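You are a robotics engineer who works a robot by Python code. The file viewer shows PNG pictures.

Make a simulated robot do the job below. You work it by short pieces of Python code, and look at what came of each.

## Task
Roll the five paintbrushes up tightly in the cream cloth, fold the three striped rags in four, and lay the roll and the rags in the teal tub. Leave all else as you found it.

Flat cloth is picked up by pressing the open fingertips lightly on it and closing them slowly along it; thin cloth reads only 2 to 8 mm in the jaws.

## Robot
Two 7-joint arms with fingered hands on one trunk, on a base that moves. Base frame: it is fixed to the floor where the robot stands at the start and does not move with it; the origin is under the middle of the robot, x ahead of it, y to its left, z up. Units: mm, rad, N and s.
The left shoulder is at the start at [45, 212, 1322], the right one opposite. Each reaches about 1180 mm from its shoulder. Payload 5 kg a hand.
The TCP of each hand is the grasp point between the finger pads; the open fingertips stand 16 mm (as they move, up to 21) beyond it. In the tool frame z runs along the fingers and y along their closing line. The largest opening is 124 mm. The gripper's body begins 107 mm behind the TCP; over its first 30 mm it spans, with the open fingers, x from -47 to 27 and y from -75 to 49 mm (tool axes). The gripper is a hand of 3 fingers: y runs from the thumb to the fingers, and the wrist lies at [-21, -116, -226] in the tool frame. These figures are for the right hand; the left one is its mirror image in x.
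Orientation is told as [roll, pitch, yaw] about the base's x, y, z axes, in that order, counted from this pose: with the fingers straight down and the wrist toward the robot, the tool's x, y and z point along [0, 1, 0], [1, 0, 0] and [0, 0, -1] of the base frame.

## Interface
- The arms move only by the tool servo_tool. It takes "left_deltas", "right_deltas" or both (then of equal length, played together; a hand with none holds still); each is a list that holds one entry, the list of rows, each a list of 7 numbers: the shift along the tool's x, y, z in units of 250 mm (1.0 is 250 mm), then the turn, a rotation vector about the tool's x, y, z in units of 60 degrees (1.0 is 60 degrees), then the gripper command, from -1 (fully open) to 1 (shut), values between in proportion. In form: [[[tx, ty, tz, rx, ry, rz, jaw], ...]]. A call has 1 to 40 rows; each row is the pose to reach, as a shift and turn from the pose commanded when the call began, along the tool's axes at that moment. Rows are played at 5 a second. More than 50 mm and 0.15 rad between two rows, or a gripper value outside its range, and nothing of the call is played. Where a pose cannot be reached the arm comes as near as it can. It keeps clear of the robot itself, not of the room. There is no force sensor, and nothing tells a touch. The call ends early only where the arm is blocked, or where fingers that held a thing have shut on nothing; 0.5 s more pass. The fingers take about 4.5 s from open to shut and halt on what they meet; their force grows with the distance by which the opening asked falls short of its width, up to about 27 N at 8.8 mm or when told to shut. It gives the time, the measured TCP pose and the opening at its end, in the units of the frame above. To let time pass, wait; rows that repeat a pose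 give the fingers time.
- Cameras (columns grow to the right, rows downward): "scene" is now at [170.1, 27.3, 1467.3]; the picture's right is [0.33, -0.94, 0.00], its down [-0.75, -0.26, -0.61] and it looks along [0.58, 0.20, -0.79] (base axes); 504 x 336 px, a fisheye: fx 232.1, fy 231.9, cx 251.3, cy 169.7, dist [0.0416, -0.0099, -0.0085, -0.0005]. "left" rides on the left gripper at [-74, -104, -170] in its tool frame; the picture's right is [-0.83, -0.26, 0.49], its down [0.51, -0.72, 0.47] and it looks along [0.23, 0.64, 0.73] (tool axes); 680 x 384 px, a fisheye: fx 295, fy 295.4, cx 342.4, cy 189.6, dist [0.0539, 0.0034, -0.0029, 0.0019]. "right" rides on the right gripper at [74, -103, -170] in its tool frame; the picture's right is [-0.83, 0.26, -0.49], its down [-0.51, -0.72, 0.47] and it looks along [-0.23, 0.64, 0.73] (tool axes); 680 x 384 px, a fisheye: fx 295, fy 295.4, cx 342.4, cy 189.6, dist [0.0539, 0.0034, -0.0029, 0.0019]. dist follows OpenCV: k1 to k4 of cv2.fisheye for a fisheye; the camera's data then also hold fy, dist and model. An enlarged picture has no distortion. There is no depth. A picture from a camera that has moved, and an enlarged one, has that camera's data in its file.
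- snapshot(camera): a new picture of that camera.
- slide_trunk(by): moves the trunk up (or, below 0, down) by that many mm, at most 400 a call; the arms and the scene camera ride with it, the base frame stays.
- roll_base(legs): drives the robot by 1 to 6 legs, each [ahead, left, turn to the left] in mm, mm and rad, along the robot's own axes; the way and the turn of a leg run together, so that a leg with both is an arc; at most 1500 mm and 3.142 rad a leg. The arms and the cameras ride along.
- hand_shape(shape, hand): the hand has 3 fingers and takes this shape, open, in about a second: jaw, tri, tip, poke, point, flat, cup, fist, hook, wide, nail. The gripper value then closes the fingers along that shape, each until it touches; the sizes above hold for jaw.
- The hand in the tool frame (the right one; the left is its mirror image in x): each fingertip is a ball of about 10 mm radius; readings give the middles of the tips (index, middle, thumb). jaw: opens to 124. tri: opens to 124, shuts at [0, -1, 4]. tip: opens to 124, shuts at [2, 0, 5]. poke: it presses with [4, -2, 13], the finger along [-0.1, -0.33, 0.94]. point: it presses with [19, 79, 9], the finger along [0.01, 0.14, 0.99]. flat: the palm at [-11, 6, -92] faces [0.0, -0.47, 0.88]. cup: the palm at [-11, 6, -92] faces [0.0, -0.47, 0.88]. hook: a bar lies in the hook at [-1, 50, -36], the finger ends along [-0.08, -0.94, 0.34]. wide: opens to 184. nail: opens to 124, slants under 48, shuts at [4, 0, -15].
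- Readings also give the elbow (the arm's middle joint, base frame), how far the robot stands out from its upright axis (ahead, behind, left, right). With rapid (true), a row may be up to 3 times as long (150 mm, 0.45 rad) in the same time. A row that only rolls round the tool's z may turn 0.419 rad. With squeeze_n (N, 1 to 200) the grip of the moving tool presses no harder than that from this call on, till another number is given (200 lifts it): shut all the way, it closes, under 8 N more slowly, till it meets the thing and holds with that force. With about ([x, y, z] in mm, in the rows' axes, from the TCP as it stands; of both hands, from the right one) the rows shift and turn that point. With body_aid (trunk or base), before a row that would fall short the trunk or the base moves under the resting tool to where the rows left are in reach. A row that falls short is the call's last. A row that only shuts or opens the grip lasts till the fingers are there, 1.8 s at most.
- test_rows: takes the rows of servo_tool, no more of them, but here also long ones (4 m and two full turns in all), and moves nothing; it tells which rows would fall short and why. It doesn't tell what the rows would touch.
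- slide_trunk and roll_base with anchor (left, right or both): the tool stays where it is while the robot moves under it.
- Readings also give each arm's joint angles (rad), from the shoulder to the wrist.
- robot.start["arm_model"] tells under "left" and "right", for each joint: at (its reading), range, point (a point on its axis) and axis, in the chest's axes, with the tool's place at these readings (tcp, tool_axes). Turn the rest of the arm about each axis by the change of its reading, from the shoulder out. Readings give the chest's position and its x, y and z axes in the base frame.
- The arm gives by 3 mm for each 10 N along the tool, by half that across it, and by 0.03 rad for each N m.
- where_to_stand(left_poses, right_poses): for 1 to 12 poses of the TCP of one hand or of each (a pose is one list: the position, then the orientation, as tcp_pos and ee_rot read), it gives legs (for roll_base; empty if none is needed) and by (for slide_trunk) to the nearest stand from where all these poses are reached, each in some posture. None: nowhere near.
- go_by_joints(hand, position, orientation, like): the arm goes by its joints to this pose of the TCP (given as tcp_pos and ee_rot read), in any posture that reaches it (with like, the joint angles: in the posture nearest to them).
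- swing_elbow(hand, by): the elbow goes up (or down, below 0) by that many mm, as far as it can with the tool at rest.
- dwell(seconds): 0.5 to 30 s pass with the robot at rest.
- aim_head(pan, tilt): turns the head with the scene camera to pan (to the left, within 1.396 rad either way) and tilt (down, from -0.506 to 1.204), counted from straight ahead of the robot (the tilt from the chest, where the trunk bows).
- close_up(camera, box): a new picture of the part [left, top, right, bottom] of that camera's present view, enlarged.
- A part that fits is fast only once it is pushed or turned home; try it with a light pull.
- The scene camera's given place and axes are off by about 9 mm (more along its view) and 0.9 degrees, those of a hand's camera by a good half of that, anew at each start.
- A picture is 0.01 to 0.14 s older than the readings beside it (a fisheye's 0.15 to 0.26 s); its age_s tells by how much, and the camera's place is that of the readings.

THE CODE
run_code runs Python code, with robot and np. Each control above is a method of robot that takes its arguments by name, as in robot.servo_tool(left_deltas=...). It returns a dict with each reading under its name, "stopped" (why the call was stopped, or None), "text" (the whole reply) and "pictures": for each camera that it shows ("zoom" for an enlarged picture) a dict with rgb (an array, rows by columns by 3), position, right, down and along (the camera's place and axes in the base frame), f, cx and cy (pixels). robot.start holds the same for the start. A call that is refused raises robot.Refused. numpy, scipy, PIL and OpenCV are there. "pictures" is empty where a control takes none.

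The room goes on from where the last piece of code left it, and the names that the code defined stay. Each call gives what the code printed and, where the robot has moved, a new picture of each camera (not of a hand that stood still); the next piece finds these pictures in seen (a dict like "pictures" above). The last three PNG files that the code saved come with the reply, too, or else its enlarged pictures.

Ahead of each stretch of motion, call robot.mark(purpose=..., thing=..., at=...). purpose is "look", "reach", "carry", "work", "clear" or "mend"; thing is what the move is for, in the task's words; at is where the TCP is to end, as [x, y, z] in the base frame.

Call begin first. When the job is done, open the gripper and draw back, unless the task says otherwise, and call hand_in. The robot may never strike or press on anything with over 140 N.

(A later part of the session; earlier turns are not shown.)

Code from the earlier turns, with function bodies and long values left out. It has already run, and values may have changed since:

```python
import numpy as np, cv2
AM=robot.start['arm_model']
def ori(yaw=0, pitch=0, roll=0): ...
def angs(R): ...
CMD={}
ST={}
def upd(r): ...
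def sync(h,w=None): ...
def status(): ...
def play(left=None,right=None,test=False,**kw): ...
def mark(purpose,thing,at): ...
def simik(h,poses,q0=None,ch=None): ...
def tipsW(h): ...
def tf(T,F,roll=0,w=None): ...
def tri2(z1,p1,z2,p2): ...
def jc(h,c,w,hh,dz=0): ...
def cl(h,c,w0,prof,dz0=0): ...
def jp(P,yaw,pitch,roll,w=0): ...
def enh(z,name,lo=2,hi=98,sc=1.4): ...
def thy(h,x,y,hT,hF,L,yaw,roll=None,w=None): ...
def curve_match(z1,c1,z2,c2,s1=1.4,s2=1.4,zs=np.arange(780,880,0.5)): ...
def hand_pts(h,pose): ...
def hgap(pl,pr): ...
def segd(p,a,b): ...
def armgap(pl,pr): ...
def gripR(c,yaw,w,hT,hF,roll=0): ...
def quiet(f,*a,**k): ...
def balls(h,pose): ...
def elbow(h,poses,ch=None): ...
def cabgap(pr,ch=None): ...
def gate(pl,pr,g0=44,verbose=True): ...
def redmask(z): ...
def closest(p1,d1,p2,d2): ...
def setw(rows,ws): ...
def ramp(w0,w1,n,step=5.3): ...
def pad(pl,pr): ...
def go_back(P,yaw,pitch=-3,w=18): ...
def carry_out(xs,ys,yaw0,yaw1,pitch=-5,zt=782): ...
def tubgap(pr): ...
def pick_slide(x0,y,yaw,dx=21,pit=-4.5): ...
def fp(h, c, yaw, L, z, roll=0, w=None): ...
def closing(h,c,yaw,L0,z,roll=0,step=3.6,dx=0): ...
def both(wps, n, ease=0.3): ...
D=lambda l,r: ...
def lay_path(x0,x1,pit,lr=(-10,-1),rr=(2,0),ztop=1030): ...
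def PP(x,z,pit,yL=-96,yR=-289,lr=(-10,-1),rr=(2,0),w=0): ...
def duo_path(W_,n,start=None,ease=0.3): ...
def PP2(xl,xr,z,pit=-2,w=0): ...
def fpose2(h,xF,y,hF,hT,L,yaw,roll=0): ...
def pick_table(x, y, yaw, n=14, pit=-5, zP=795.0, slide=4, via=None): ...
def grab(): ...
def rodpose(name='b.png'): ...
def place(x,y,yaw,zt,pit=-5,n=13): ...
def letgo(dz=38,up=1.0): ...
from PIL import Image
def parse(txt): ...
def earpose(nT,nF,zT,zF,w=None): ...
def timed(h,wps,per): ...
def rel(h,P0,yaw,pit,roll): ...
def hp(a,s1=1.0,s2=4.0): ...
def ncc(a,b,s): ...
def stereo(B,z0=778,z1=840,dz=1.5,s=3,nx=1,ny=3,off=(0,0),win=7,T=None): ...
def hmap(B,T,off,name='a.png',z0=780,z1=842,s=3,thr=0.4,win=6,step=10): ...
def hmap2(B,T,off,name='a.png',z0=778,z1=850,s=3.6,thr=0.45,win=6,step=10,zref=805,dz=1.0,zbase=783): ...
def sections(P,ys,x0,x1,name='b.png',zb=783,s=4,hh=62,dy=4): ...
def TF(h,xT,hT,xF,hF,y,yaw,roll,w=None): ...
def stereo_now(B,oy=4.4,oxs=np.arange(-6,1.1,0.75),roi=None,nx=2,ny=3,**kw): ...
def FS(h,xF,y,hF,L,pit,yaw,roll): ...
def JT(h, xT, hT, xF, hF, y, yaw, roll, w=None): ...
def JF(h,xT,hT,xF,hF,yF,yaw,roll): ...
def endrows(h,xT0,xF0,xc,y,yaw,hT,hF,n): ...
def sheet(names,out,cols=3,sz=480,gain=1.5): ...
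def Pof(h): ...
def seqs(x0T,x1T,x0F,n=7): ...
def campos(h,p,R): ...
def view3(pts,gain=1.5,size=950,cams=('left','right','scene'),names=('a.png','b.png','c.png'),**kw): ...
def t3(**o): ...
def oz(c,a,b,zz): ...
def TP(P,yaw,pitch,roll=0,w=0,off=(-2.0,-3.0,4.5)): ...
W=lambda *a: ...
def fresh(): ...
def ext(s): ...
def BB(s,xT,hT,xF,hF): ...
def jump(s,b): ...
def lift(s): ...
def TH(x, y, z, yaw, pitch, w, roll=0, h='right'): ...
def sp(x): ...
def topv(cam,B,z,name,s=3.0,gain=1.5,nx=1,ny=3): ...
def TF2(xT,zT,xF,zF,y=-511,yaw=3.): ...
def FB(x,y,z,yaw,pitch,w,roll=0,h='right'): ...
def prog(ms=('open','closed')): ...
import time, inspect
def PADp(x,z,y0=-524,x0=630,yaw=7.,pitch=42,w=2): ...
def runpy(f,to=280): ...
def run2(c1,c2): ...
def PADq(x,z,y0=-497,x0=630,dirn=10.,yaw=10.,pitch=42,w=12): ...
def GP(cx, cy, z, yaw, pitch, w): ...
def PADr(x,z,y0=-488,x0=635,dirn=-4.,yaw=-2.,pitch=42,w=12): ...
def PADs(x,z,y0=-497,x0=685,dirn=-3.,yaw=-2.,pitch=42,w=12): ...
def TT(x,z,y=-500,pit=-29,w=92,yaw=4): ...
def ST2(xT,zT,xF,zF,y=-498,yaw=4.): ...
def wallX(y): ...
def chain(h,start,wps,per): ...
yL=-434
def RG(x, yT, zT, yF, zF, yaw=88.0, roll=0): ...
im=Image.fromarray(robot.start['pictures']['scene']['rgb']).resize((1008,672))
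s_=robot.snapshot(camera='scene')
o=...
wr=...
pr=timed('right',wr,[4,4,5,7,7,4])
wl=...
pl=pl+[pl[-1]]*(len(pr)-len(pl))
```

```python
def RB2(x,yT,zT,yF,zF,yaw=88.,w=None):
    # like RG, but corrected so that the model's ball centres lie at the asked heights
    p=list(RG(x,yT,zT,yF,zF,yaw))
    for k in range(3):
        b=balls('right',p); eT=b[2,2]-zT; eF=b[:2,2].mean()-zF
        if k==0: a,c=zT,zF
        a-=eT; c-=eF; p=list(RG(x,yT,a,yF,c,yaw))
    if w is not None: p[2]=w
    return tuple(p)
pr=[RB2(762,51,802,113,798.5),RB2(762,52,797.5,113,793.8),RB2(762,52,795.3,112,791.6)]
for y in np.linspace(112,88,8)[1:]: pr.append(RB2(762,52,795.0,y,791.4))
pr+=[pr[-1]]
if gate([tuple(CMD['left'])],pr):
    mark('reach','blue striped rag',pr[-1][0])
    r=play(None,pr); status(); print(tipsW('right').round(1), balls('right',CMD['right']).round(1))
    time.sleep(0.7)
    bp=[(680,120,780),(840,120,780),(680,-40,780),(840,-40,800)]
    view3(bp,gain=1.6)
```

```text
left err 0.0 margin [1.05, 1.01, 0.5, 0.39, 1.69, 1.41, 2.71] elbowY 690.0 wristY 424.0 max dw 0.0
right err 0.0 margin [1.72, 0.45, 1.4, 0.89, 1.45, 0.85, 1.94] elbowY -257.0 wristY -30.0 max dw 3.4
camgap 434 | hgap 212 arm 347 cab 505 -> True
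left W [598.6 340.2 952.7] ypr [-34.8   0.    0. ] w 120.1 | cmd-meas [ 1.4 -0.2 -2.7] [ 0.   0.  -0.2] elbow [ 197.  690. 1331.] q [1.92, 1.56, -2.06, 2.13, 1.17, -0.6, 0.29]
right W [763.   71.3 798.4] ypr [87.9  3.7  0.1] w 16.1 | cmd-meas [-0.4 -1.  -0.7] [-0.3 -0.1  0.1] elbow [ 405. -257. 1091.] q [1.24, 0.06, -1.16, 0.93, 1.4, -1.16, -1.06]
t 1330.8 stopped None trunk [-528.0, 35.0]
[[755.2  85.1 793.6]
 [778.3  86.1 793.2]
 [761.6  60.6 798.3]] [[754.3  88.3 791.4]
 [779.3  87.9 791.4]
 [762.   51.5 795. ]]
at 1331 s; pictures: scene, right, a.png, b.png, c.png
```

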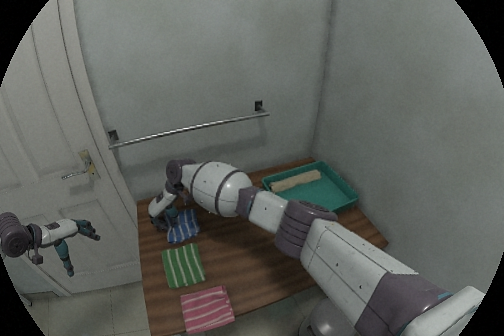

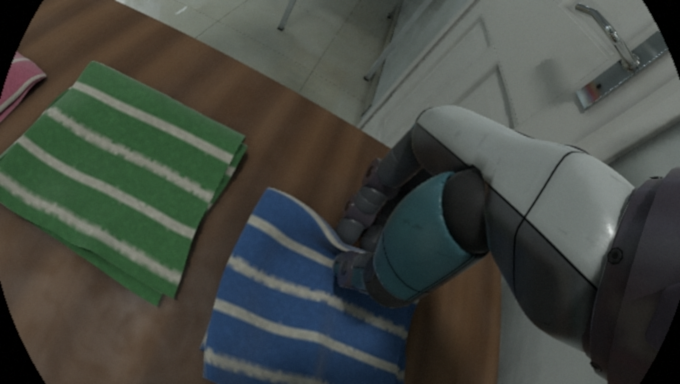

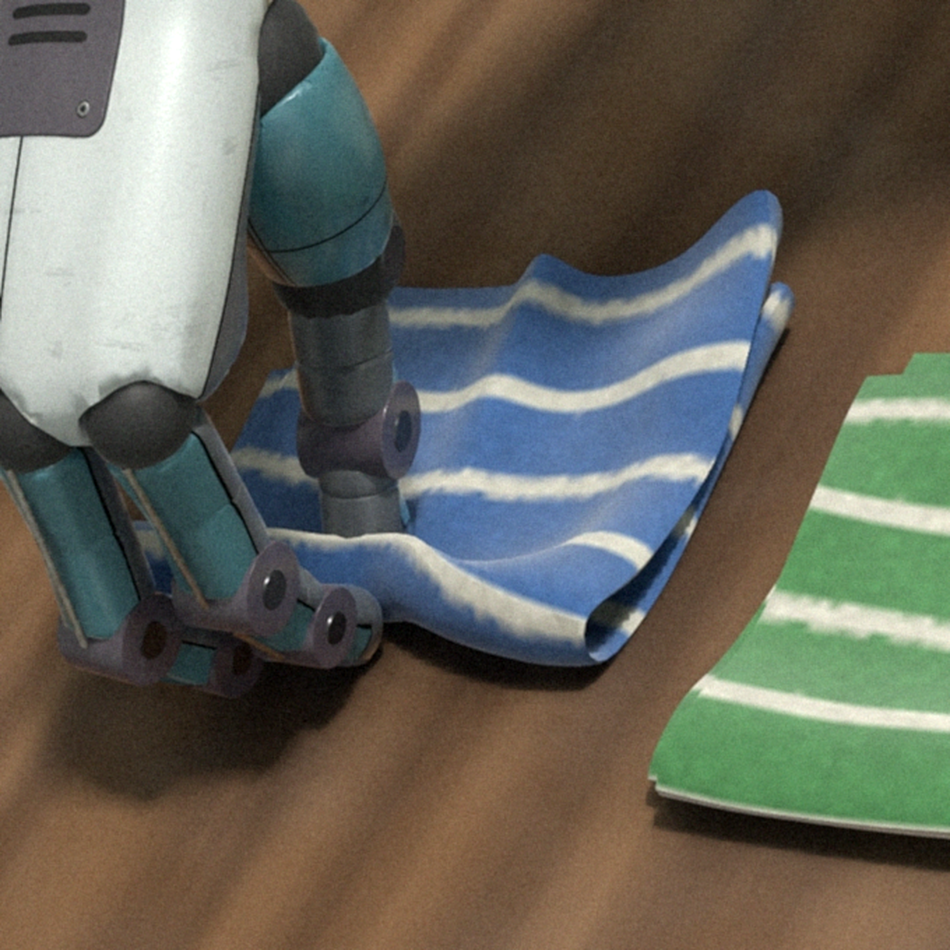

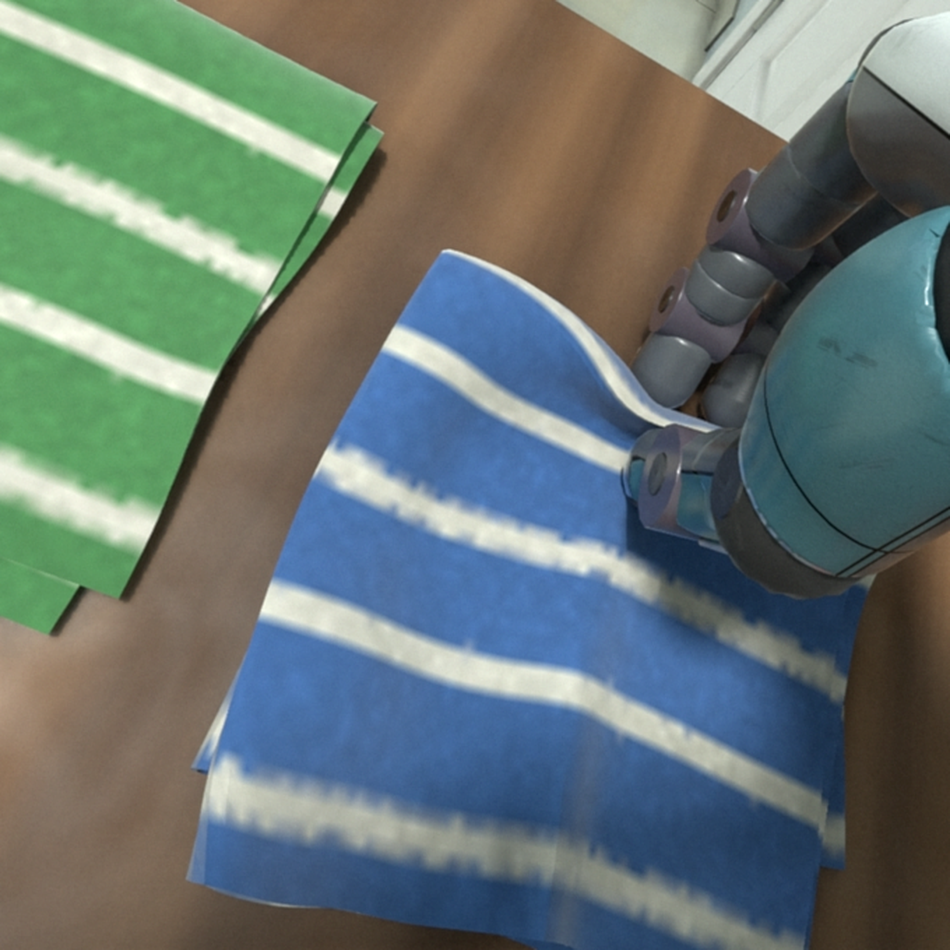

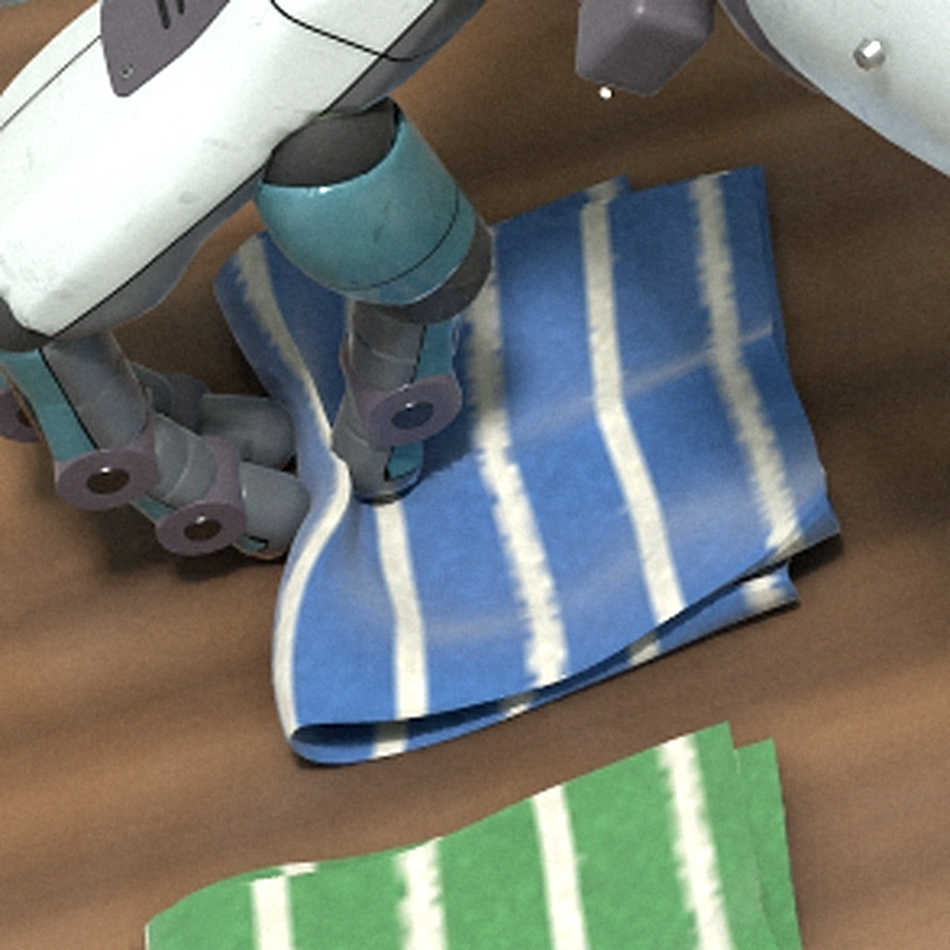

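```python
pr=[TP((762.5,72,796.5),88,3,w=10),TP((762.5,72,797),88,2,w=4),TP((762.5,72,797.2),88,2,w=0)]
pr+=[pr[-1]]*2
print([np.round(p[0],1).tolist() for p in pr[:3]], CMD['right'][0].round(1))
```

```text
[[760.6, 75.3, 800.8], [760.6, 75.2, 801.4], [760.6, 75.2, 801.6]] [762.6  70.3 797.7]
at 1331 s; pictures: none, as the robot has not moved
```

```python
p0=CMD['right'][0].copy()
pr=[(p0+[0,0.5,0.5],ori(88,3,0),11),(p0+[0,1,1.2],ori(88,2.5,0),6),(p0+[0,1,1.8],ori(88,2,0),1),(p0+[0,1,1.8],ori(88,2,0),0),(p0+[0,1,1.8],ori(88,2,0),0),(p0+[0,1,1.8],ori(88,2,0),0)]
mark('reach','blue striped rag',pr[-1][0])
r=play(None,pr,squeeze_n=15); status(); print(tipsW('right').round(1))
wps=[(np.array([762,62,830.]),ori(88,0,0),0),(np.array([758,28,900.]),ori(86,-2,0),0),(np.array([745,-10,965.]),ori(78,-2,0),0)]
pr=timed('right',wps,[4,4,5])
if gate([tuple(CMD['left'])],pr):
    mark('carry','blue striped rag',pr[-1][0])
    r=play(None,pr); status(); print(tipsW('right').round(1))
    time.sleep(1.0)
    view3([(660,-60,800),(840,-60,800),(660,40,980),(840,40,980)],gain=1.6)
```

```text
left W [598.8 340.4 953. ] ypr [-34.8  -0.1   0. ] w 120.1 | cmd-meas [ 1.2 -0.4 -3. ] [ 0.1  0.1 -0.2] elbow [ 197.  690. 1331.] q [1.92, 1.56, -2.06, 2.13, 1.17, -0.6, 0.29]
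right W [763.2  71.2 799.5] ypr [87.8  2.2  0.1] w 9.9 | cmd-meas [-0.5  0.2 -0. ] [ 0.2 -0.1  0.2] elbow [ 402. -259. 1088.] q [1.23, 0.07, -1.14, 0.93, 1.41, -1.16, -1.07]
t 1332.4 stopped None trunk [-528.0, 35.0]
[[755.   84.  794.6]
 [780.   83.7 794.9]
 [761.5  62.3 797.1]]
left err 0.0 margin [1.05, 1.01, 0.5, 0.39, 1.69, 1.41, 2.71] elbowY 690.0 wristY 424.0 max dw 0.0
right err 0.3 margin [1.68, 0.48, 1.43, 0.92, 1.39, 0.77, 1.93] elbowY -386.0 wristY -135.0 max dw 0.0
camgap 446 | hgap 222 arm 362 cab 492 -> True
left W [598.4 340.3 952.4] ypr [-34.8   0.    0. ] w 120.1 | cmd-meas [ 1.6 -0.3 -2.4] [ 0.   0.  -0.2] elbow [ 197.  691. 1332.] q [1.92, 1.56, -2.06, 2.13, 1.17, -0.6, 0.29]
right W [744.7  -9.8 964.7] ypr [77.9 -2.1  0.2] w 9.9 | cmd-meas [ 0.3 -0.2  0.3] [-0.2 -0.2  0.1] elbow [ 381. -387. 1124.] q [1.29, 0.34, -1.05, 1.37, 1.44, -1.23, -0.72]
t 1335.5 stopped None trunk [-528.0, 35.0]
[[739.    4.6 960.8]
 [763.6   0.1 961. ]
 [742.7 -18.6 963. ]]
at 1337 s; pictures: scene, right, a.png, b.png, c.png
```

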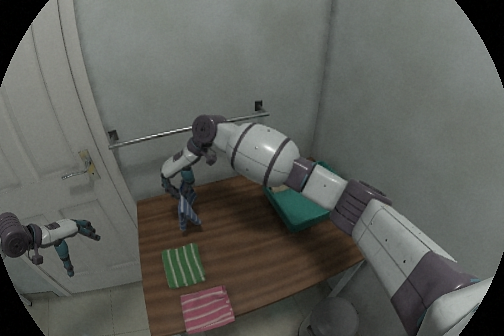

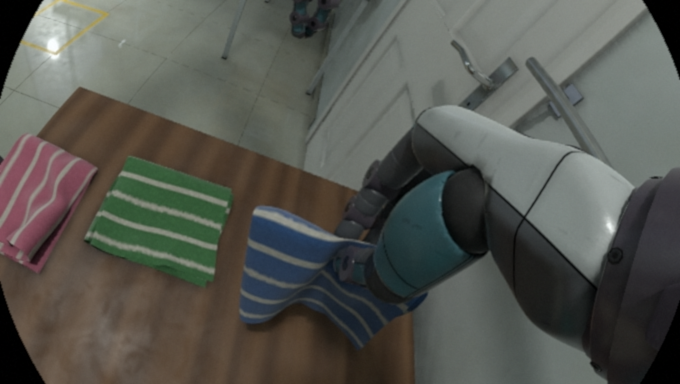

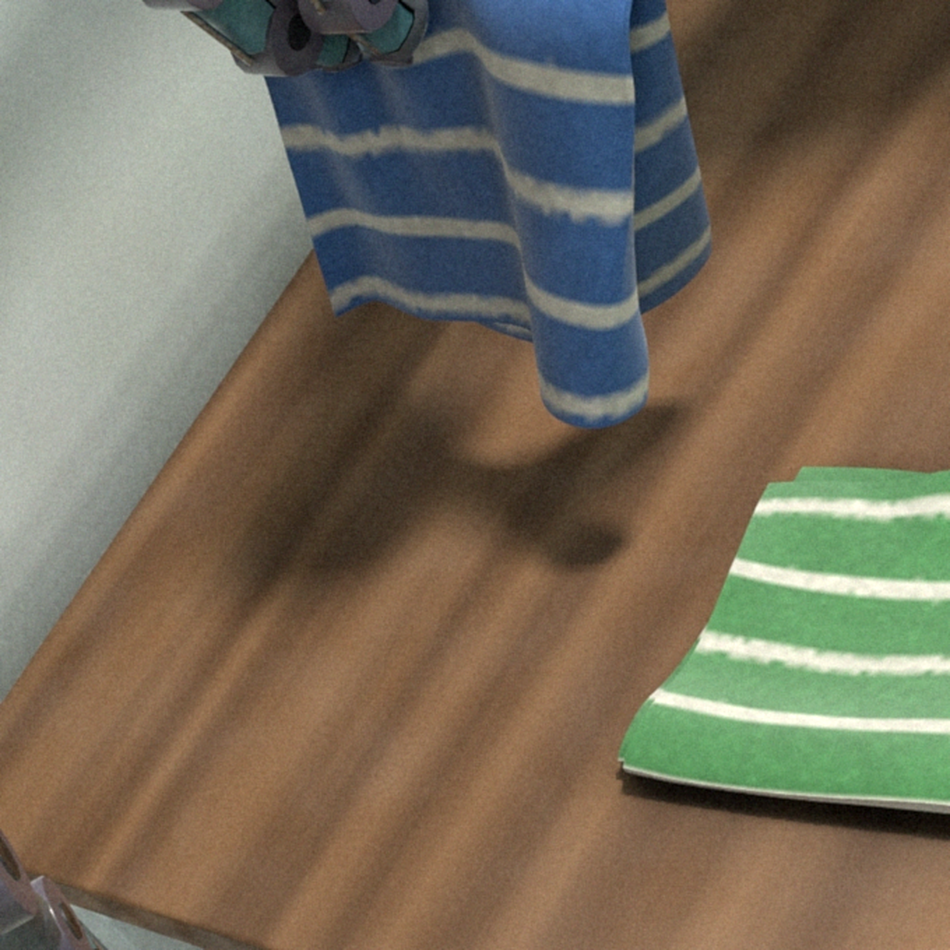

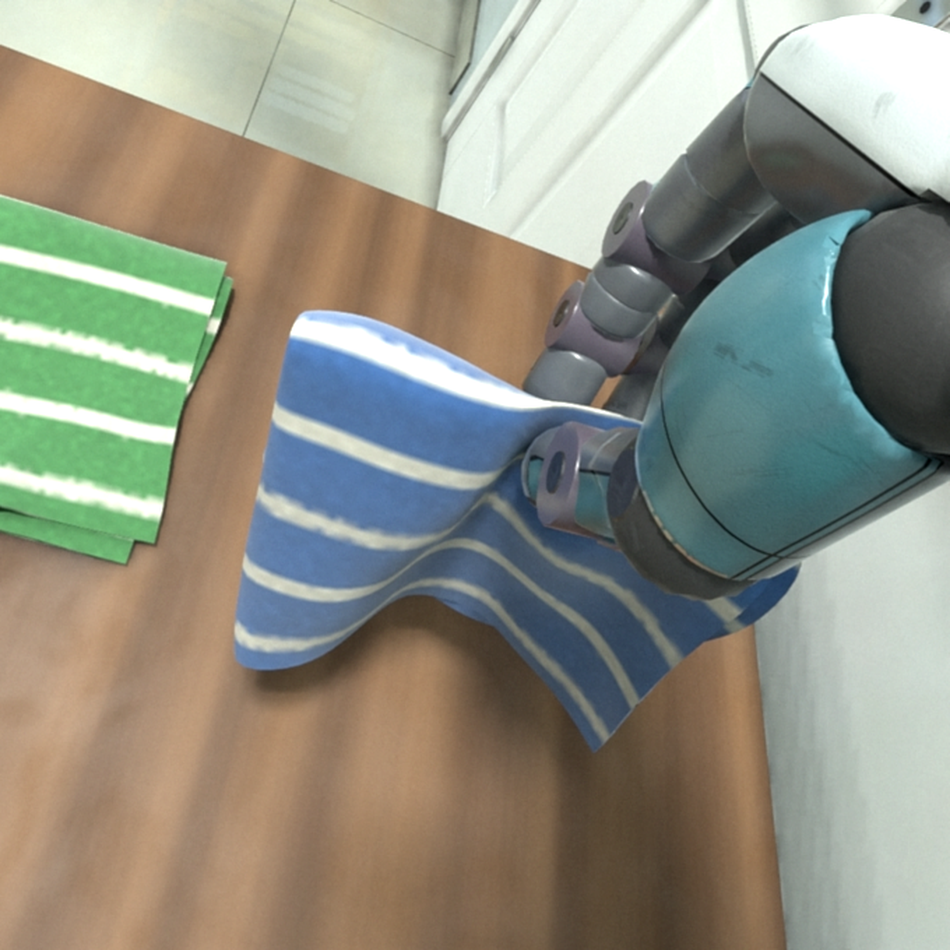

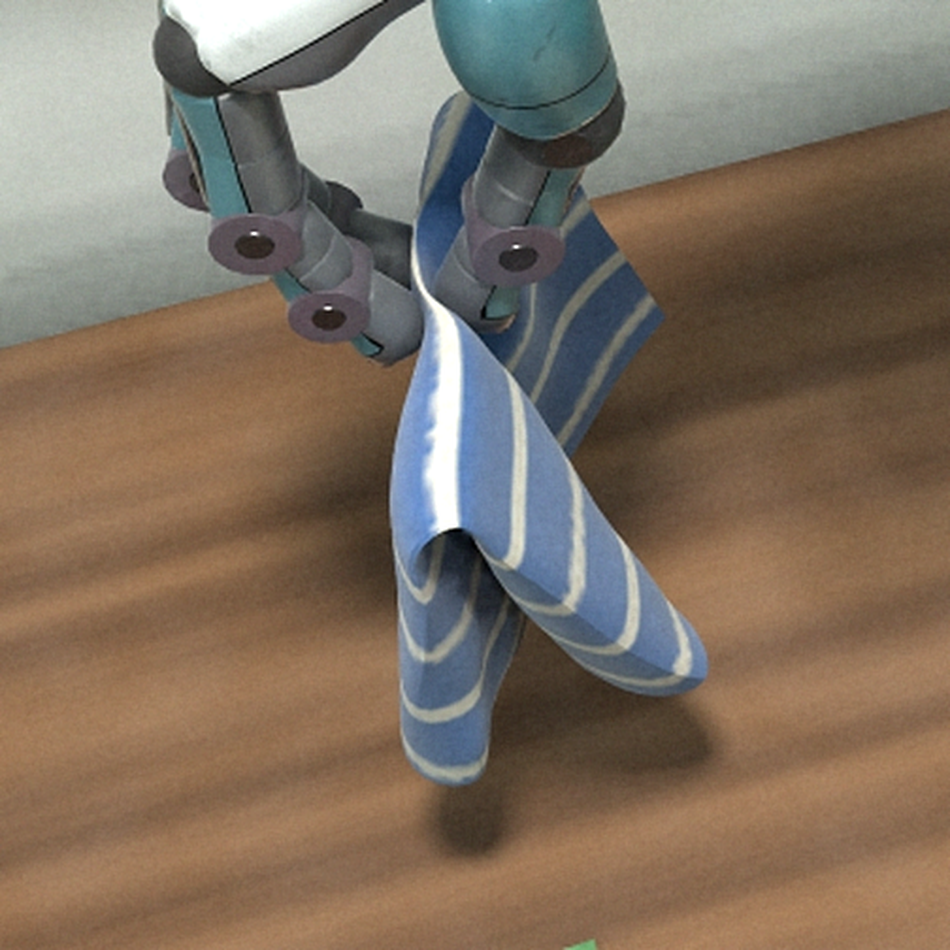

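```python
def PP(x,y,z,yaw,pitch,w=0):
    R=ori(yaw,pitch,0); return (np.array([x,y,z],float)-R@np.array([0,0,4.4]),R,w)
def laypath(yc,yaw=3.,zend=808,xend=738,x0=548,via=True):
    t=np.tan(np.radians(3)); Y=lambda x:yc+(x-690)*t
    return [PP(x0,Y(x0),935,yaw+6,18),PP(610,Y(610),905,yaw+2,28),PP(675,Y(675),868,yaw,32),PP(722,Y(722),832,yaw,30),PP(xend,Y(xend),zend,yaw,26)]
for yc in (-440,-515,-585):
    wps=[PP(650,-200,985,50,2),PP(555,yc+75,985,22,10)]+laypath(yc)
    pr=timed('right',wps,[7,7,4,4,4,4,3]); print(yc); gate([tuple(CMD['left'])],pr); print(tubgap(pr))
    o=simik('right',pr); print([np.round(x[1][3]).tolist() for x in o[10::4]])
```

```text
-440
left err 0.0 margin [1.05, 1.01, 0.5, 0.39, 1.69, 1.41, 2.72] elbowY 690.0 wristY 424.0 max dw 0.0
right err 0.2 margin [1.69, 0.81, 1.52, 0.49, 1.45, 0.53, 2.37] elbowY -641.0 wristY -477.0 max dw 0.0
camgap 487 | hgap 284 arm 487 cab 365 -> False
172
[[163.0, -609.0, 1174.0], [100.0, -639.0, 1204.0], [118.0, -630.0, 1190.0], [215.0, -578.0, 1159.0], [277.0, -530.0, 1146.0], [301.0, -502.0, 1135.0]]
-515
left err 0.0 margin [1.05, 1.01, 0.5, 0.39, 1.69, 1.41, 2.72] elbowY 690.0 wristY 424.0 max dw 0.0
right err 0.2 margin [1.69, 0.8, 1.52, 0.56, 1.45, 0.56, 2.37] elbowY -652.0 wristY -552.0 max dw 0.0
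camgap 484 | hgap 280 arm 483 cab 372 -> False
177
[[141.0, -622.0, 1187.0], [71.0, -651.0, 1227.0], [100.0, -639.0, 1206.0], [203.0, -590.0, 1171.0], [273.0, -540.0, 1157.0], [301.0, -510.0, 1147.0]]
-585
left err 0.0 margin [1.05, 1.01, 0.5, 0.39, 1.69, 1.41, 2.72] elbowY 690.0 wristY 424.0 max dw 0.0
right err 0.2 margin [1.65, 0.8, 1.52, 0.61, 1.45, 0.58, 2.38] elbowY -656.0 wristY -621.0 max dw 0.0
camgap 480 | hgap 277 arm 480 cab 374 -> False
182
[[122.0, -632.0, 1199.0], [54.0, -656.0, 1241.0], [93.0, -643.0, 1215.0], [201.0, -596.0, 1181.0], [279.0, -541.0, 1169.0], [314.0, -506.0, 1161.0]]
at 1337 s; pictures: none, as the robot has not moved
```

```python
print(ST['robot x, y, heading'],ST['stands out'],ST['trunk travel left (down, up)'])
for dY in (90,130):
  for yc in (-440,-585):
    wps=[PP(650,-200,985,50,2),PP(555,yc+75,985,22,10)]+laypath(yc)
    wps=[(p-[0,dY,0],R,w) for p,R,w in wps]
    pr=timed('right',wps,[7,7,4,4,4,4,3])
    o=simik('right',pr); el=np.array([x[1][3] for x in o])+[0,dY,0]; q=np.array([x[0] for x in o]); rg=np.array(AM['right']['range'])
    print(dY,yc,'err',round(max(x[2] for x in o),1),'elbow minY',el[:,1].min().round(),el[np.argmin(el[:,1])].round(),'end',el[-1].round(),np.minimum(q-rg[:,0],rg[:,1]-q).min(0).round(2))
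```

```text
[696.3, -376.3, 1.668] [810.0, 260.0, 770.0, 440.0] [-528.0, 35.0]
90 -440 err 0.2 elbow minY -562.0 [  64. -562. 1230.] end [ 302. -416. 1142.] [1.7 0.8 1.5 0.6 1.4 0.6 2.4]
90 -585 err 6.1 elbow minY -568.0 [  48. -568. 1248.] end [ 370. -370. 1194.] [1.5 0.8 1.5 0.2 1.4 0.6 2.4]
130 -440 err 0.2 elbow minY -525.0 [  56. -525. 1237.] end [ 309. -374. 1150.] [1.7 0.8 1.5 0.7 1.4 0.6 2.3]
130 -585 err 23.6 elbow minY -528.0 [  51. -528. 1247.] end [ 331. -370. 1181.] [1.5 0.8 1.5 0.4 1.3 0.6 2.4]
at 1337 s; pictures: none, as the robot has not moved
```

```python
for dY,dX,dz in ((80,0,0),(80,0,-40),(75,20,0),(70,0,-50),(60,0,-80)):
  for yc in (-586,):
    wps=[PP(650,-200,985,50,2),PP(555,yc+75,985,22,10)]+laypath(yc)+[FB(772,yc+4,826,3,24,25)]
    wps=[(p-[dX,dY,dz],R,w) for p,R,w in wps]
    pr=timed('right',wps,[7,7,4,4,4,4,3,4])
    o=simik('right',pr); el=np.array([x[1][3] for x in o])+[dX,dY,dz]; q=np.array([x[0] for x in o]); rg=np.array(AM['right']['range']); wr_=np.array([x[1][5] for x in o])+[dX,dY,dz]
    print(dY,dX,dz,'err',round(max(x[2] for x in o),1),'elbow minY',el[np.argmin(el[:,1])].round(),'end',el[-1].round(),'wrist',wr_[:,1].min().round(),np.minimum(q-rg[:,0],rg[:,1]-q).min(0).round(2))
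```

```text
80 0 0 err 3.0 elbow minY [  48. -578. 1248.] end [ 370. -384. 1203.] wrist -622.0 [1.5 0.8 1.5 0.1 1.4 0.6 2.4]
80 0 -40 err 0.2 elbow minY [  48. -581. 1219.] end [ 343. -417. 1164.] wrist -622.0 [1.5 0.8 1.5 0.4 1.4 0.6 2.4]
75 20 0 err 0.2 elbow minY [  49. -587. 1260.] end [ 338. -436. 1177.] wrist -622.0 [1.6 0.8 1.5 0.5 1.4 0.6 2.4]
70 0 -50 err 0.2 elbow minY [  48. -591. 1211.] end [ 333. -438. 1151.] wrist -622.0 [1.6 0.8 1.5 0.5 1.4 0.5 2.4]
60 0 -80 err 0.1 elbow minY [  49. -602. 1188.] end [ 321. -461. 1127.] wrist -622.0 [1.6 0.8 1.5 0.6 1.4 0.5 2.4]
at 1337 s; pictures: none, as the robot has not moved
```

```python
hd=np.radians(-9.7); dW=np.array([15.,90.])
leg=[float(dW@[np.cos(hd),np.sin(hd)]),float(dW@[-np.sin(hd),np.cos(hd)]),0.0]; print(leg)
mark('carry','blue striped rag',CMD['right'][0]+[15,90,0])
r=robot.roll_base(legs=[leg]); upd(r); sync('right',0); sync('left',124); status(); print(ST['robot x, y, heading'])
```

```text
[-0.3784921245174285, 91.24065291147186, 0.0]
left W [614.  424.7 953.1] ypr [-34.9   0.    0.1] w 120.1 | cmd-meas [0. 0. 0.] [0. 0. 0.] elbow [ 213.  777. 1332.] q [1.92, 1.56, -2.06, 2.13, 1.17, -0.6, 0.29]
right W [760.   74.5 964.8] ypr [77.8 -2.2  0.3] w 9.9 | cmd-meas [0. 0. 0.] [0. 0. 0.] elbow [ 395. -301. 1125.] q [1.29, 0.34, -1.05, 1.37, 1.45, -1.23, -0.72]
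t 1339.0 stopped None trunk [-528.0, 35.0]
[604.1, -389.0, 1.668]
at 1339 s; pictures: scene, right, left
```

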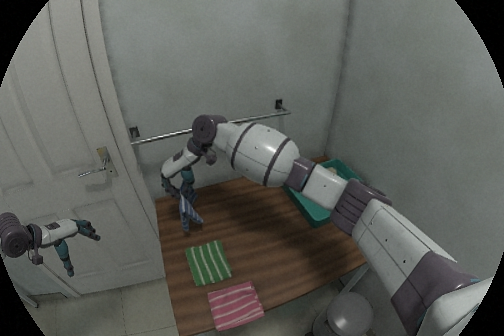

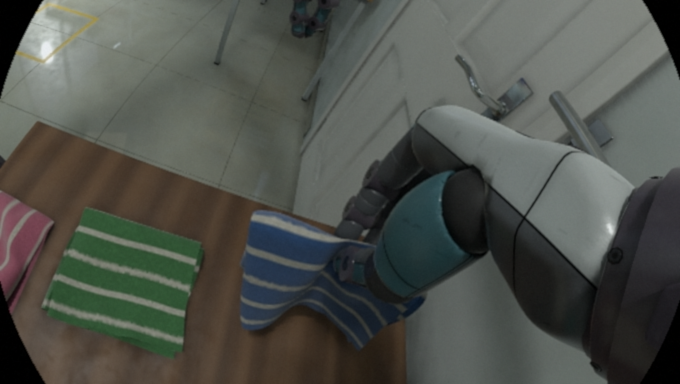

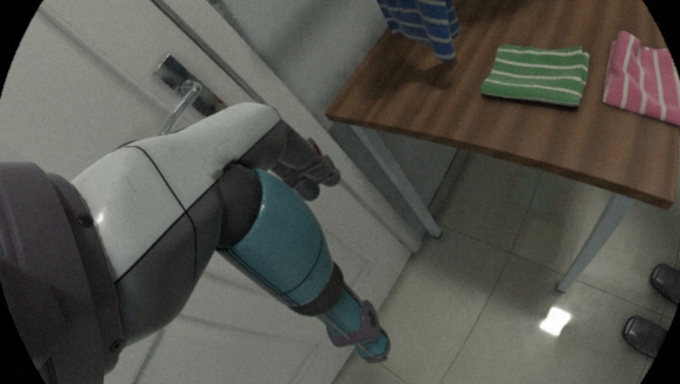

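```python
topv('scene',(330,700,-110,160),785,'a.png',s=2.0,gain=1.5,nx=2,ny=1)
topv('scene',(540,900,-720,-300),838,'b.png',s=2.2,gain=1.5)
def laypath(yc,yaw=2.,zend=808,xend=738,x0=548,z0=930):
    t=np.tan(np.radians(3)); Y=lambda x:yc+(x-690)*t
    return [PP(x0,Y(x0),z0,yaw-1,16),PP(612,Y(612),902,yaw-1,26),PP(678,Y(678),868,yaw,30),PP(722,Y(722),834,yaw,30),PP(xend,Y(xend),zend,yaw,26)]
yc=-578
wps=[PP(640,-160,985,50,2),PP(548,-440,975,14,8)]+laypath(yc)
pr=timed('right',wps,[8,8,5,4,4,4,3]); gate([tuple(CMD['left'])],pr)
print([np.round(p[0]).tolist() for p in pr[::2]])
```

```text
left err 0.0 margin [1.05, 1.01, 0.5, 0.38, 1.7, 1.4, 2.71] elbowY 775.0 wristY 508.0 max dw 0
right err 0.1 margin [1.59, 0.81, 1.52, 0.4, 1.44, 0.64, 2.36] elbowY -578.0 wristY -614.0 max dw 0.0
camgap 488 | hgap 283 arm 486 cab 372 -> False
[[745.0, 46.0, 968.0], [714.0, -10.0, 975.0], [684.0, -68.0, 981.0], [655.0, -128.0, 987.0], [626.0, -192.0, 991.0], [599.0, -260.0, 994.0], [575.0, -330.0, 992.0], [556.0, -403.0, 985.0], [543.0, -477.0, 972.0], [539.0, -544.0, 953.0], [549.0, -585.0, 934.0], [577.0, -592.0, 920.0], [614.0, -582.0, 906.0], [649.0, -578.0, 890.0], [680.0, -579.0, 872.0], [706.0, -578.0, 855.0], [724.0, -576.0, 838.0], [736.0, -576.0, 821.0]]
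at 1341 s; pictures: a.png, b.png
```

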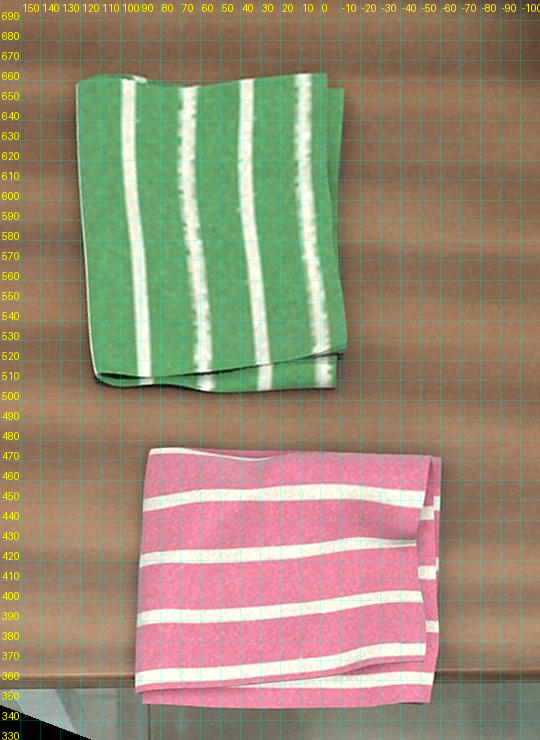

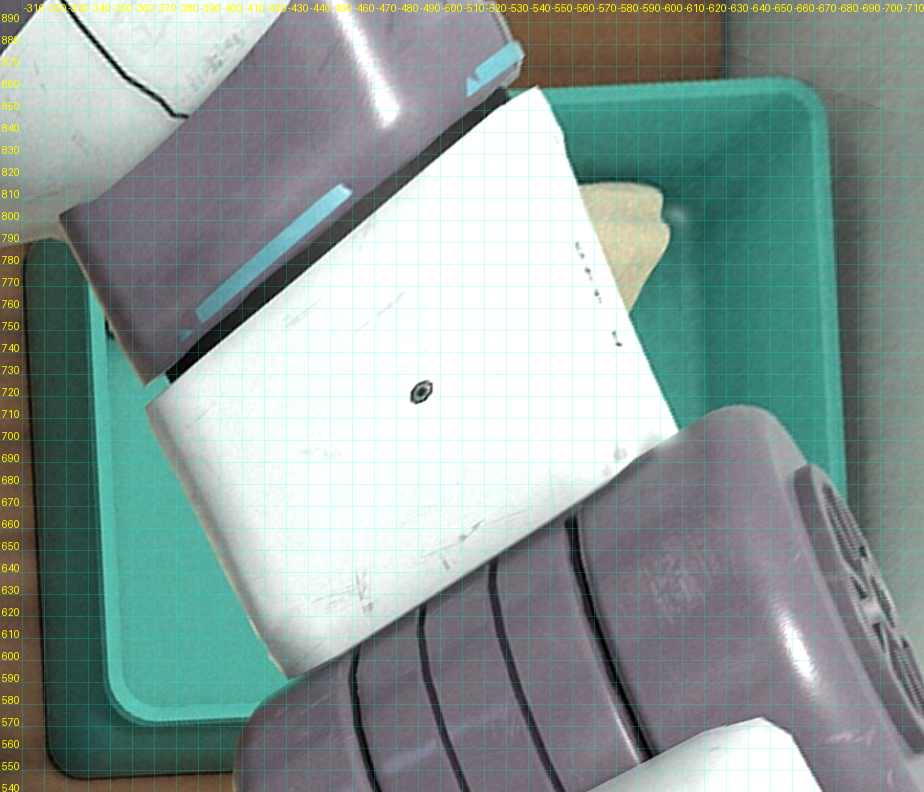

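```python
def laypath(yc,yaw=2.,zend=807,xend=740,x0=548,z0=920):
    t=np.tan(np.radians(3)); Y=lambda x:yc+(x-690)*t
    return [PP(x0,Y(x0)+6,z0,yaw,14),PP(612,Y(612),890,yaw-1,24),PP(676,Y(676),858,yaw,30),PP(720,Y(720),832,yaw,30),PP(xend,Y(xend),zend,yaw,26)]
wps=[PP(620,-140,992,50,2),PP(522,-420,985,14,8),PP(515,-545,950,4,10)]+laypath(yc)
pr=timed('right',wps,[8,8,4,3,4,4,4,4]); 
print([np.round(p[0]).tolist() for p in pr[::2]],len(pr))
ok=gate([tuple(CMD['left'])],pr)
```

```text
[[742.0, 50.0, 969.0], [706.0, -0.0, 978.0], [670.0, -53.0, 986.0], [636.0, -110.0, 993.0], [604.0, -172.0, 999.0], [576.0, -239.0, 1002.0], [551.0, -310.0, 1001.0], [530.0, -383.0, 995.0], [516.0, -456.0, 982.0], [512.0, -521.0, 964.0], [524.0, -562.0, 944.0], [549.0, -579.0, 924.0], [580.0, -584.0, 909.0], [614.0, -582.0, 894.0], [647.0, -580.0, 878.0], [678.0, -579.0, 862.0], [704.0, -577.0, 848.0], [722.0, -576.0, 836.0], [734.0, -576.0, 823.0], [742.0, -575.0, 811.0]] 39
left err 0.0 margin [1.05, 1.01, 0.5, 0.38, 1.7, 1.4, 2.71] elbowY 775.0 wristY 508.0 max dw 0
right err 0.2 margin [1.59, 0.81, 1.52, 0.37, 1.44, 0.66, 2.37] elbowY -582.0 wristY -606.0 max dw 0.0
camgap 484 | hgap 279 arm 483 cab 372 -> False
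at 1341 s; pictures: none, as the robot has not moved
```

```python
mark('carry','blue striped rag: lay it in the teal tub',pr[-1][0])
r=play(None,pr); status(); print(tipsW('right').round(1))
time.sleep(1.0)
tp=[(590,-480,788),(810,-480,788),(590,-670,788),(810,-670,800)]
view3(tp,gain=1.5,cams=('right','scene'),names=('a.png','b.png'))
```

```text
left W [614.6 427.1 952.4] ypr [-34.9   0.    0. ] w 120.1 | cmd-meas [-0.6 -2.4  0.7] [ 0.1 -0.1  0. ] elbow [ 214.  778. 1332.] q [1.92, 1.55, -2.07, 2.13, 1.17, -0.6, 0.29]
right W [ 742.9 -573.2  811.2] ypr [ 2.  25.9 -0. ] w 9.8 | cmd-meas [-1.  -2.1 -0.2] [-0.   0.1 -0. ] elbow [ 360. -393. 1178.] q [1.36, 0.55, -0.92, 0.38, 1.16, -1.18, -0.48]
t 1349.4 stopped None trunk [-528.0, 35.0]
[[ 752.1 -564.3  801.7]
 [ 753.7 -589.3  801.7]
 [ 735.5 -574.1  813.6]]
at 1350 s; pictures: scene, right, a.png, b.png
```

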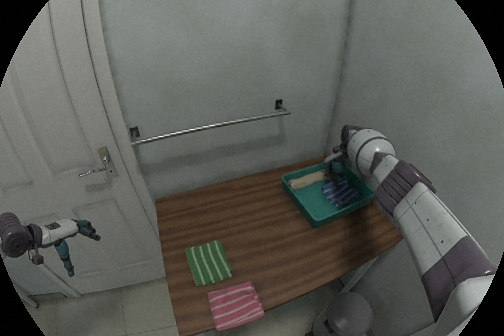

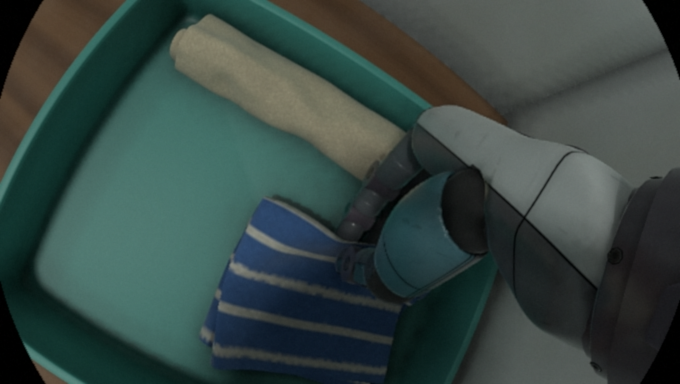

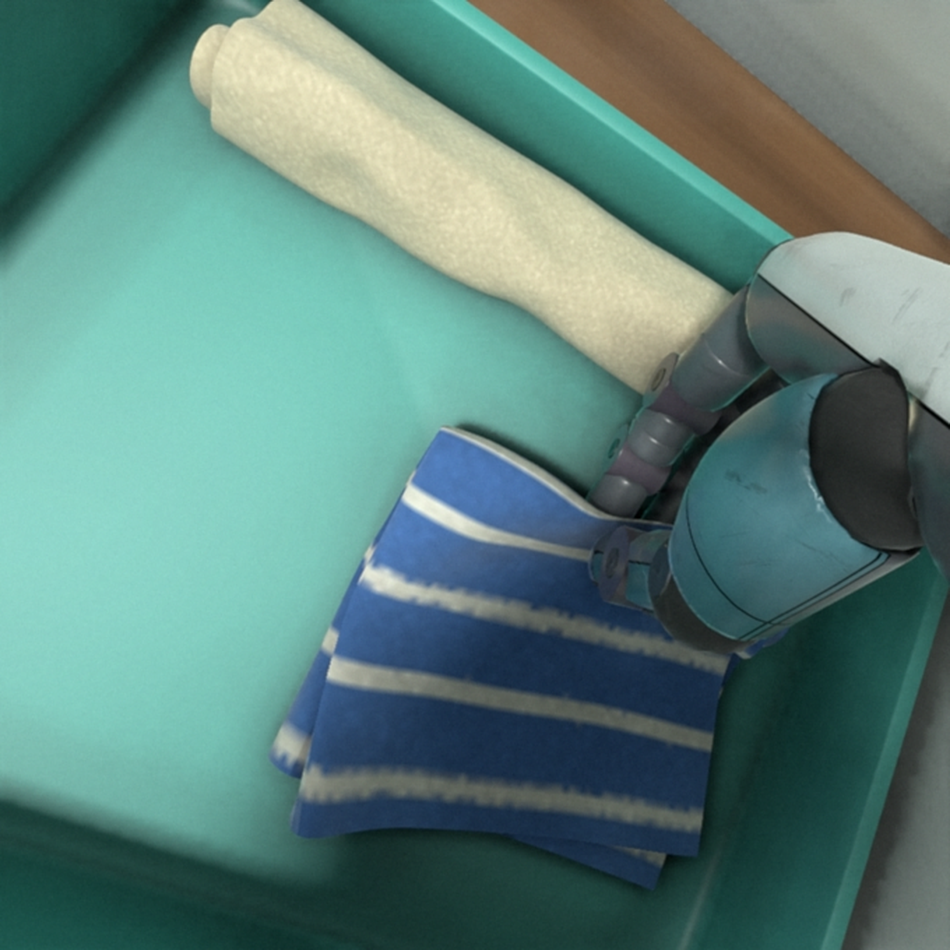

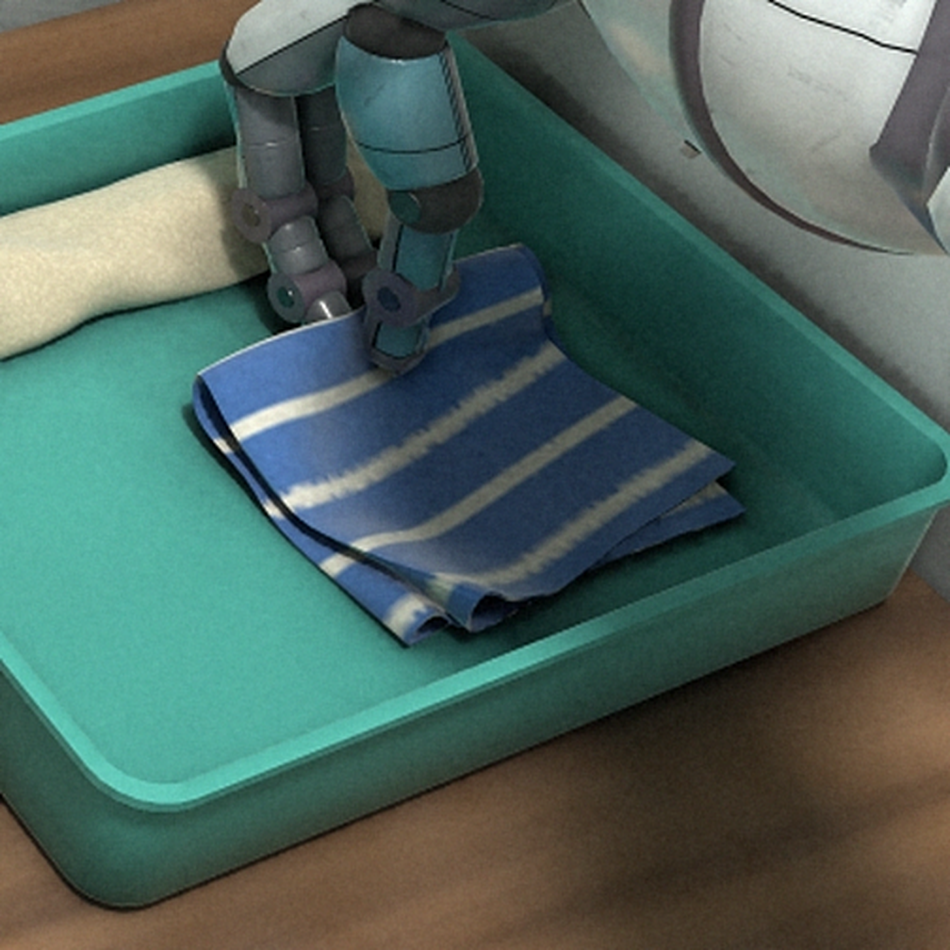

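```python
def relpath(yc,zf=801.7,xf=753):
    return [FB(xf+4,yc+1,zf+0.5,2,24,20), FB(xf+17,yc+2,zf+4,2,16,34), FB(xf+26,yc+2,zf+18,2,9,44), FB(xf+22,yc+8,zf+60,5,4,46)]
CMD['right'][2]=8
wps=relpath(-576)+[GP(730,-500,915,14,2,46)]
pr=timed('right',wps,[3,3,3,4,4]); print([balls('right',p).round().tolist() for p in pr[::2]])
if gate([tuple(CMD['left'])],pr):
    mark('clear','blue striped rag',pr[-1][0])
    r=play(None,pr); status()
    time.sleep(1.0)
    view3(tp,gain=1.5,cams=('right','scene'),names=('a.png','b.png'))
```

```text
[[[753.0, -565.0, 801.0], [754.0, -590.0, 801.0], [724.0, -575.0, 816.0]], [[756.0, -563.0, 802.0], [758.0, -587.0, 802.0], [720.0, -573.0, 820.0]], [[765.0, -562.0, 804.0], [766.0, -587.0, 804.0], [718.0, -572.0, 821.0]], [[773.0, -561.0, 809.0], [774.0, -586.0, 809.0], [717.0, -572.0, 823.0]], [[778.0, -562.0, 820.0], [780.0, -586.0, 820.0], [715.0, -573.0, 831.0]], [[777.0, -564.0, 838.0], [779.0, -589.0, 838.0], [713.0, -576.0, 846.0]], [[774.0, -556.0, 862.0], [776.0, -580.0, 862.0], [708.0, -570.0, 867.0]], [[767.0, -525.0, 887.0], [772.0, -550.0, 887.0], [703.0, -545.0, 891.0]], [[760.0, -482.0, 913.0], [766.0, -506.0, 913.0], [697.0, -506.0, 917.0]]]
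left err 0.0 margin [1.05, 1.01, 0.5, 0.38, 1.71, 1.4, 2.7] elbowY 778.0 wristY 508.0 max dw 0
right err 0.3 margin [1.62, 0.97, 1.65, 0.39, 1.56, 0.82, 2.54] elbowY -508.0 wristY -600.0 max dw 4.7
camgap 883 | hgap 827 arm 836 cab 373 -> True
left W [614.6 426.7 952.6] ypr [-34.9   0.    0. ] w 120.1 | cmd-meas [-0.6 -2.   0.5] [ 0.1 -0.1  0. ] elbow [ 213.  778. 1331.] q [1.92, 1.56, -2.06, 2.13, 1.17, -0.6, 0.29]
right W [ 730.9 -496.4  920.2] ypr [13.7  1.9 -0.2] w 45.8 | cmd-meas [-1.1 -1.8  0.1] [0.1 0.1 0.3] elbow [ 189. -513. 1164.] q [1.1, 0.95, -0.82, 1.29, 1.31, -0.98, -0.28]
t 1353.5 stopped None trunk [-528.0, 35.0]
at 1354 s; pictures: scene, right, a.png, b.png
```

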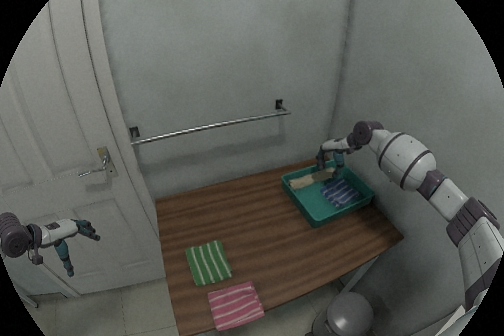

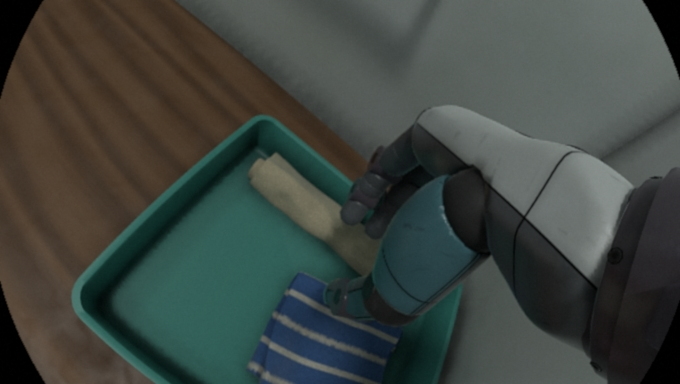

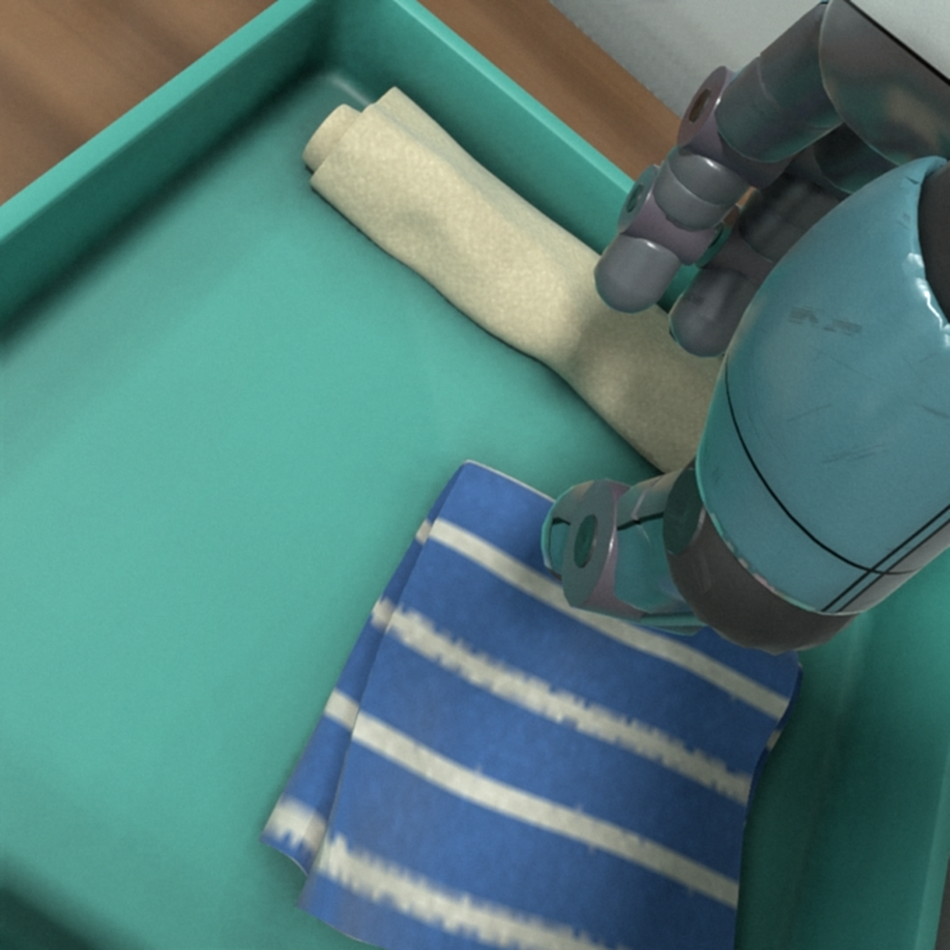

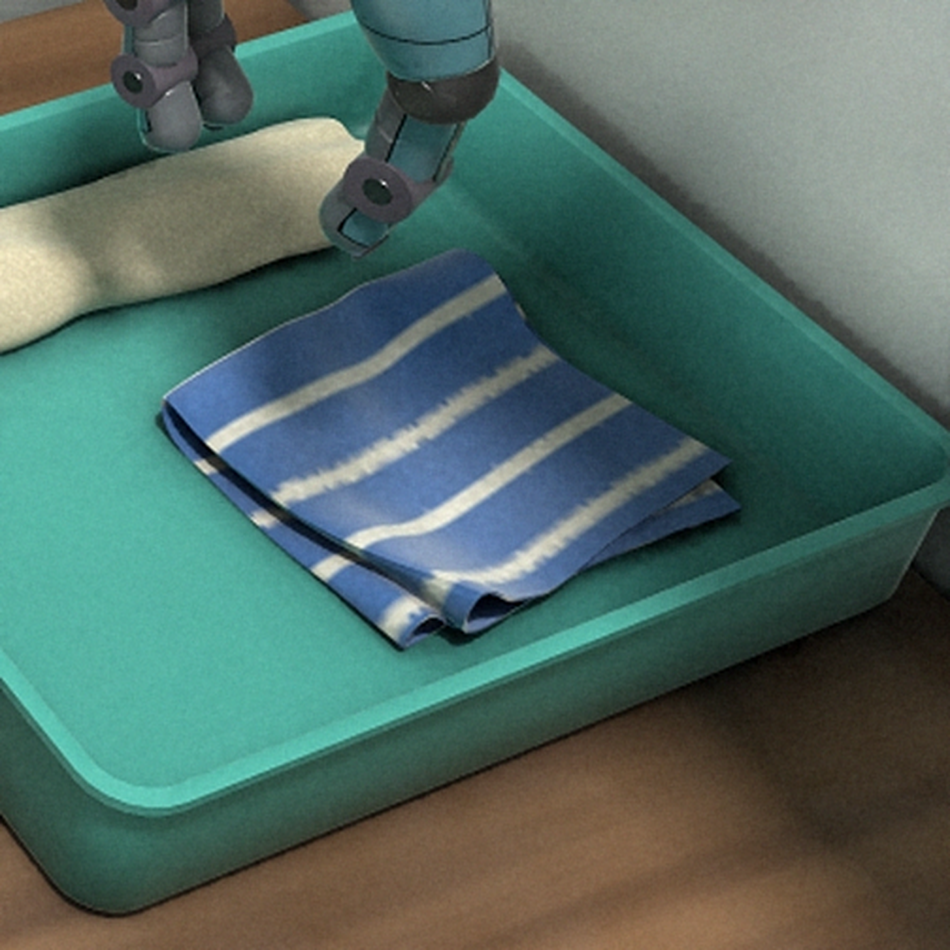

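```python
topv('scene',(570,870,-690,-330),792,'a.png',s=2.6,gain=1.6)
```

```text
at 1354 s; pictures: a.png
```

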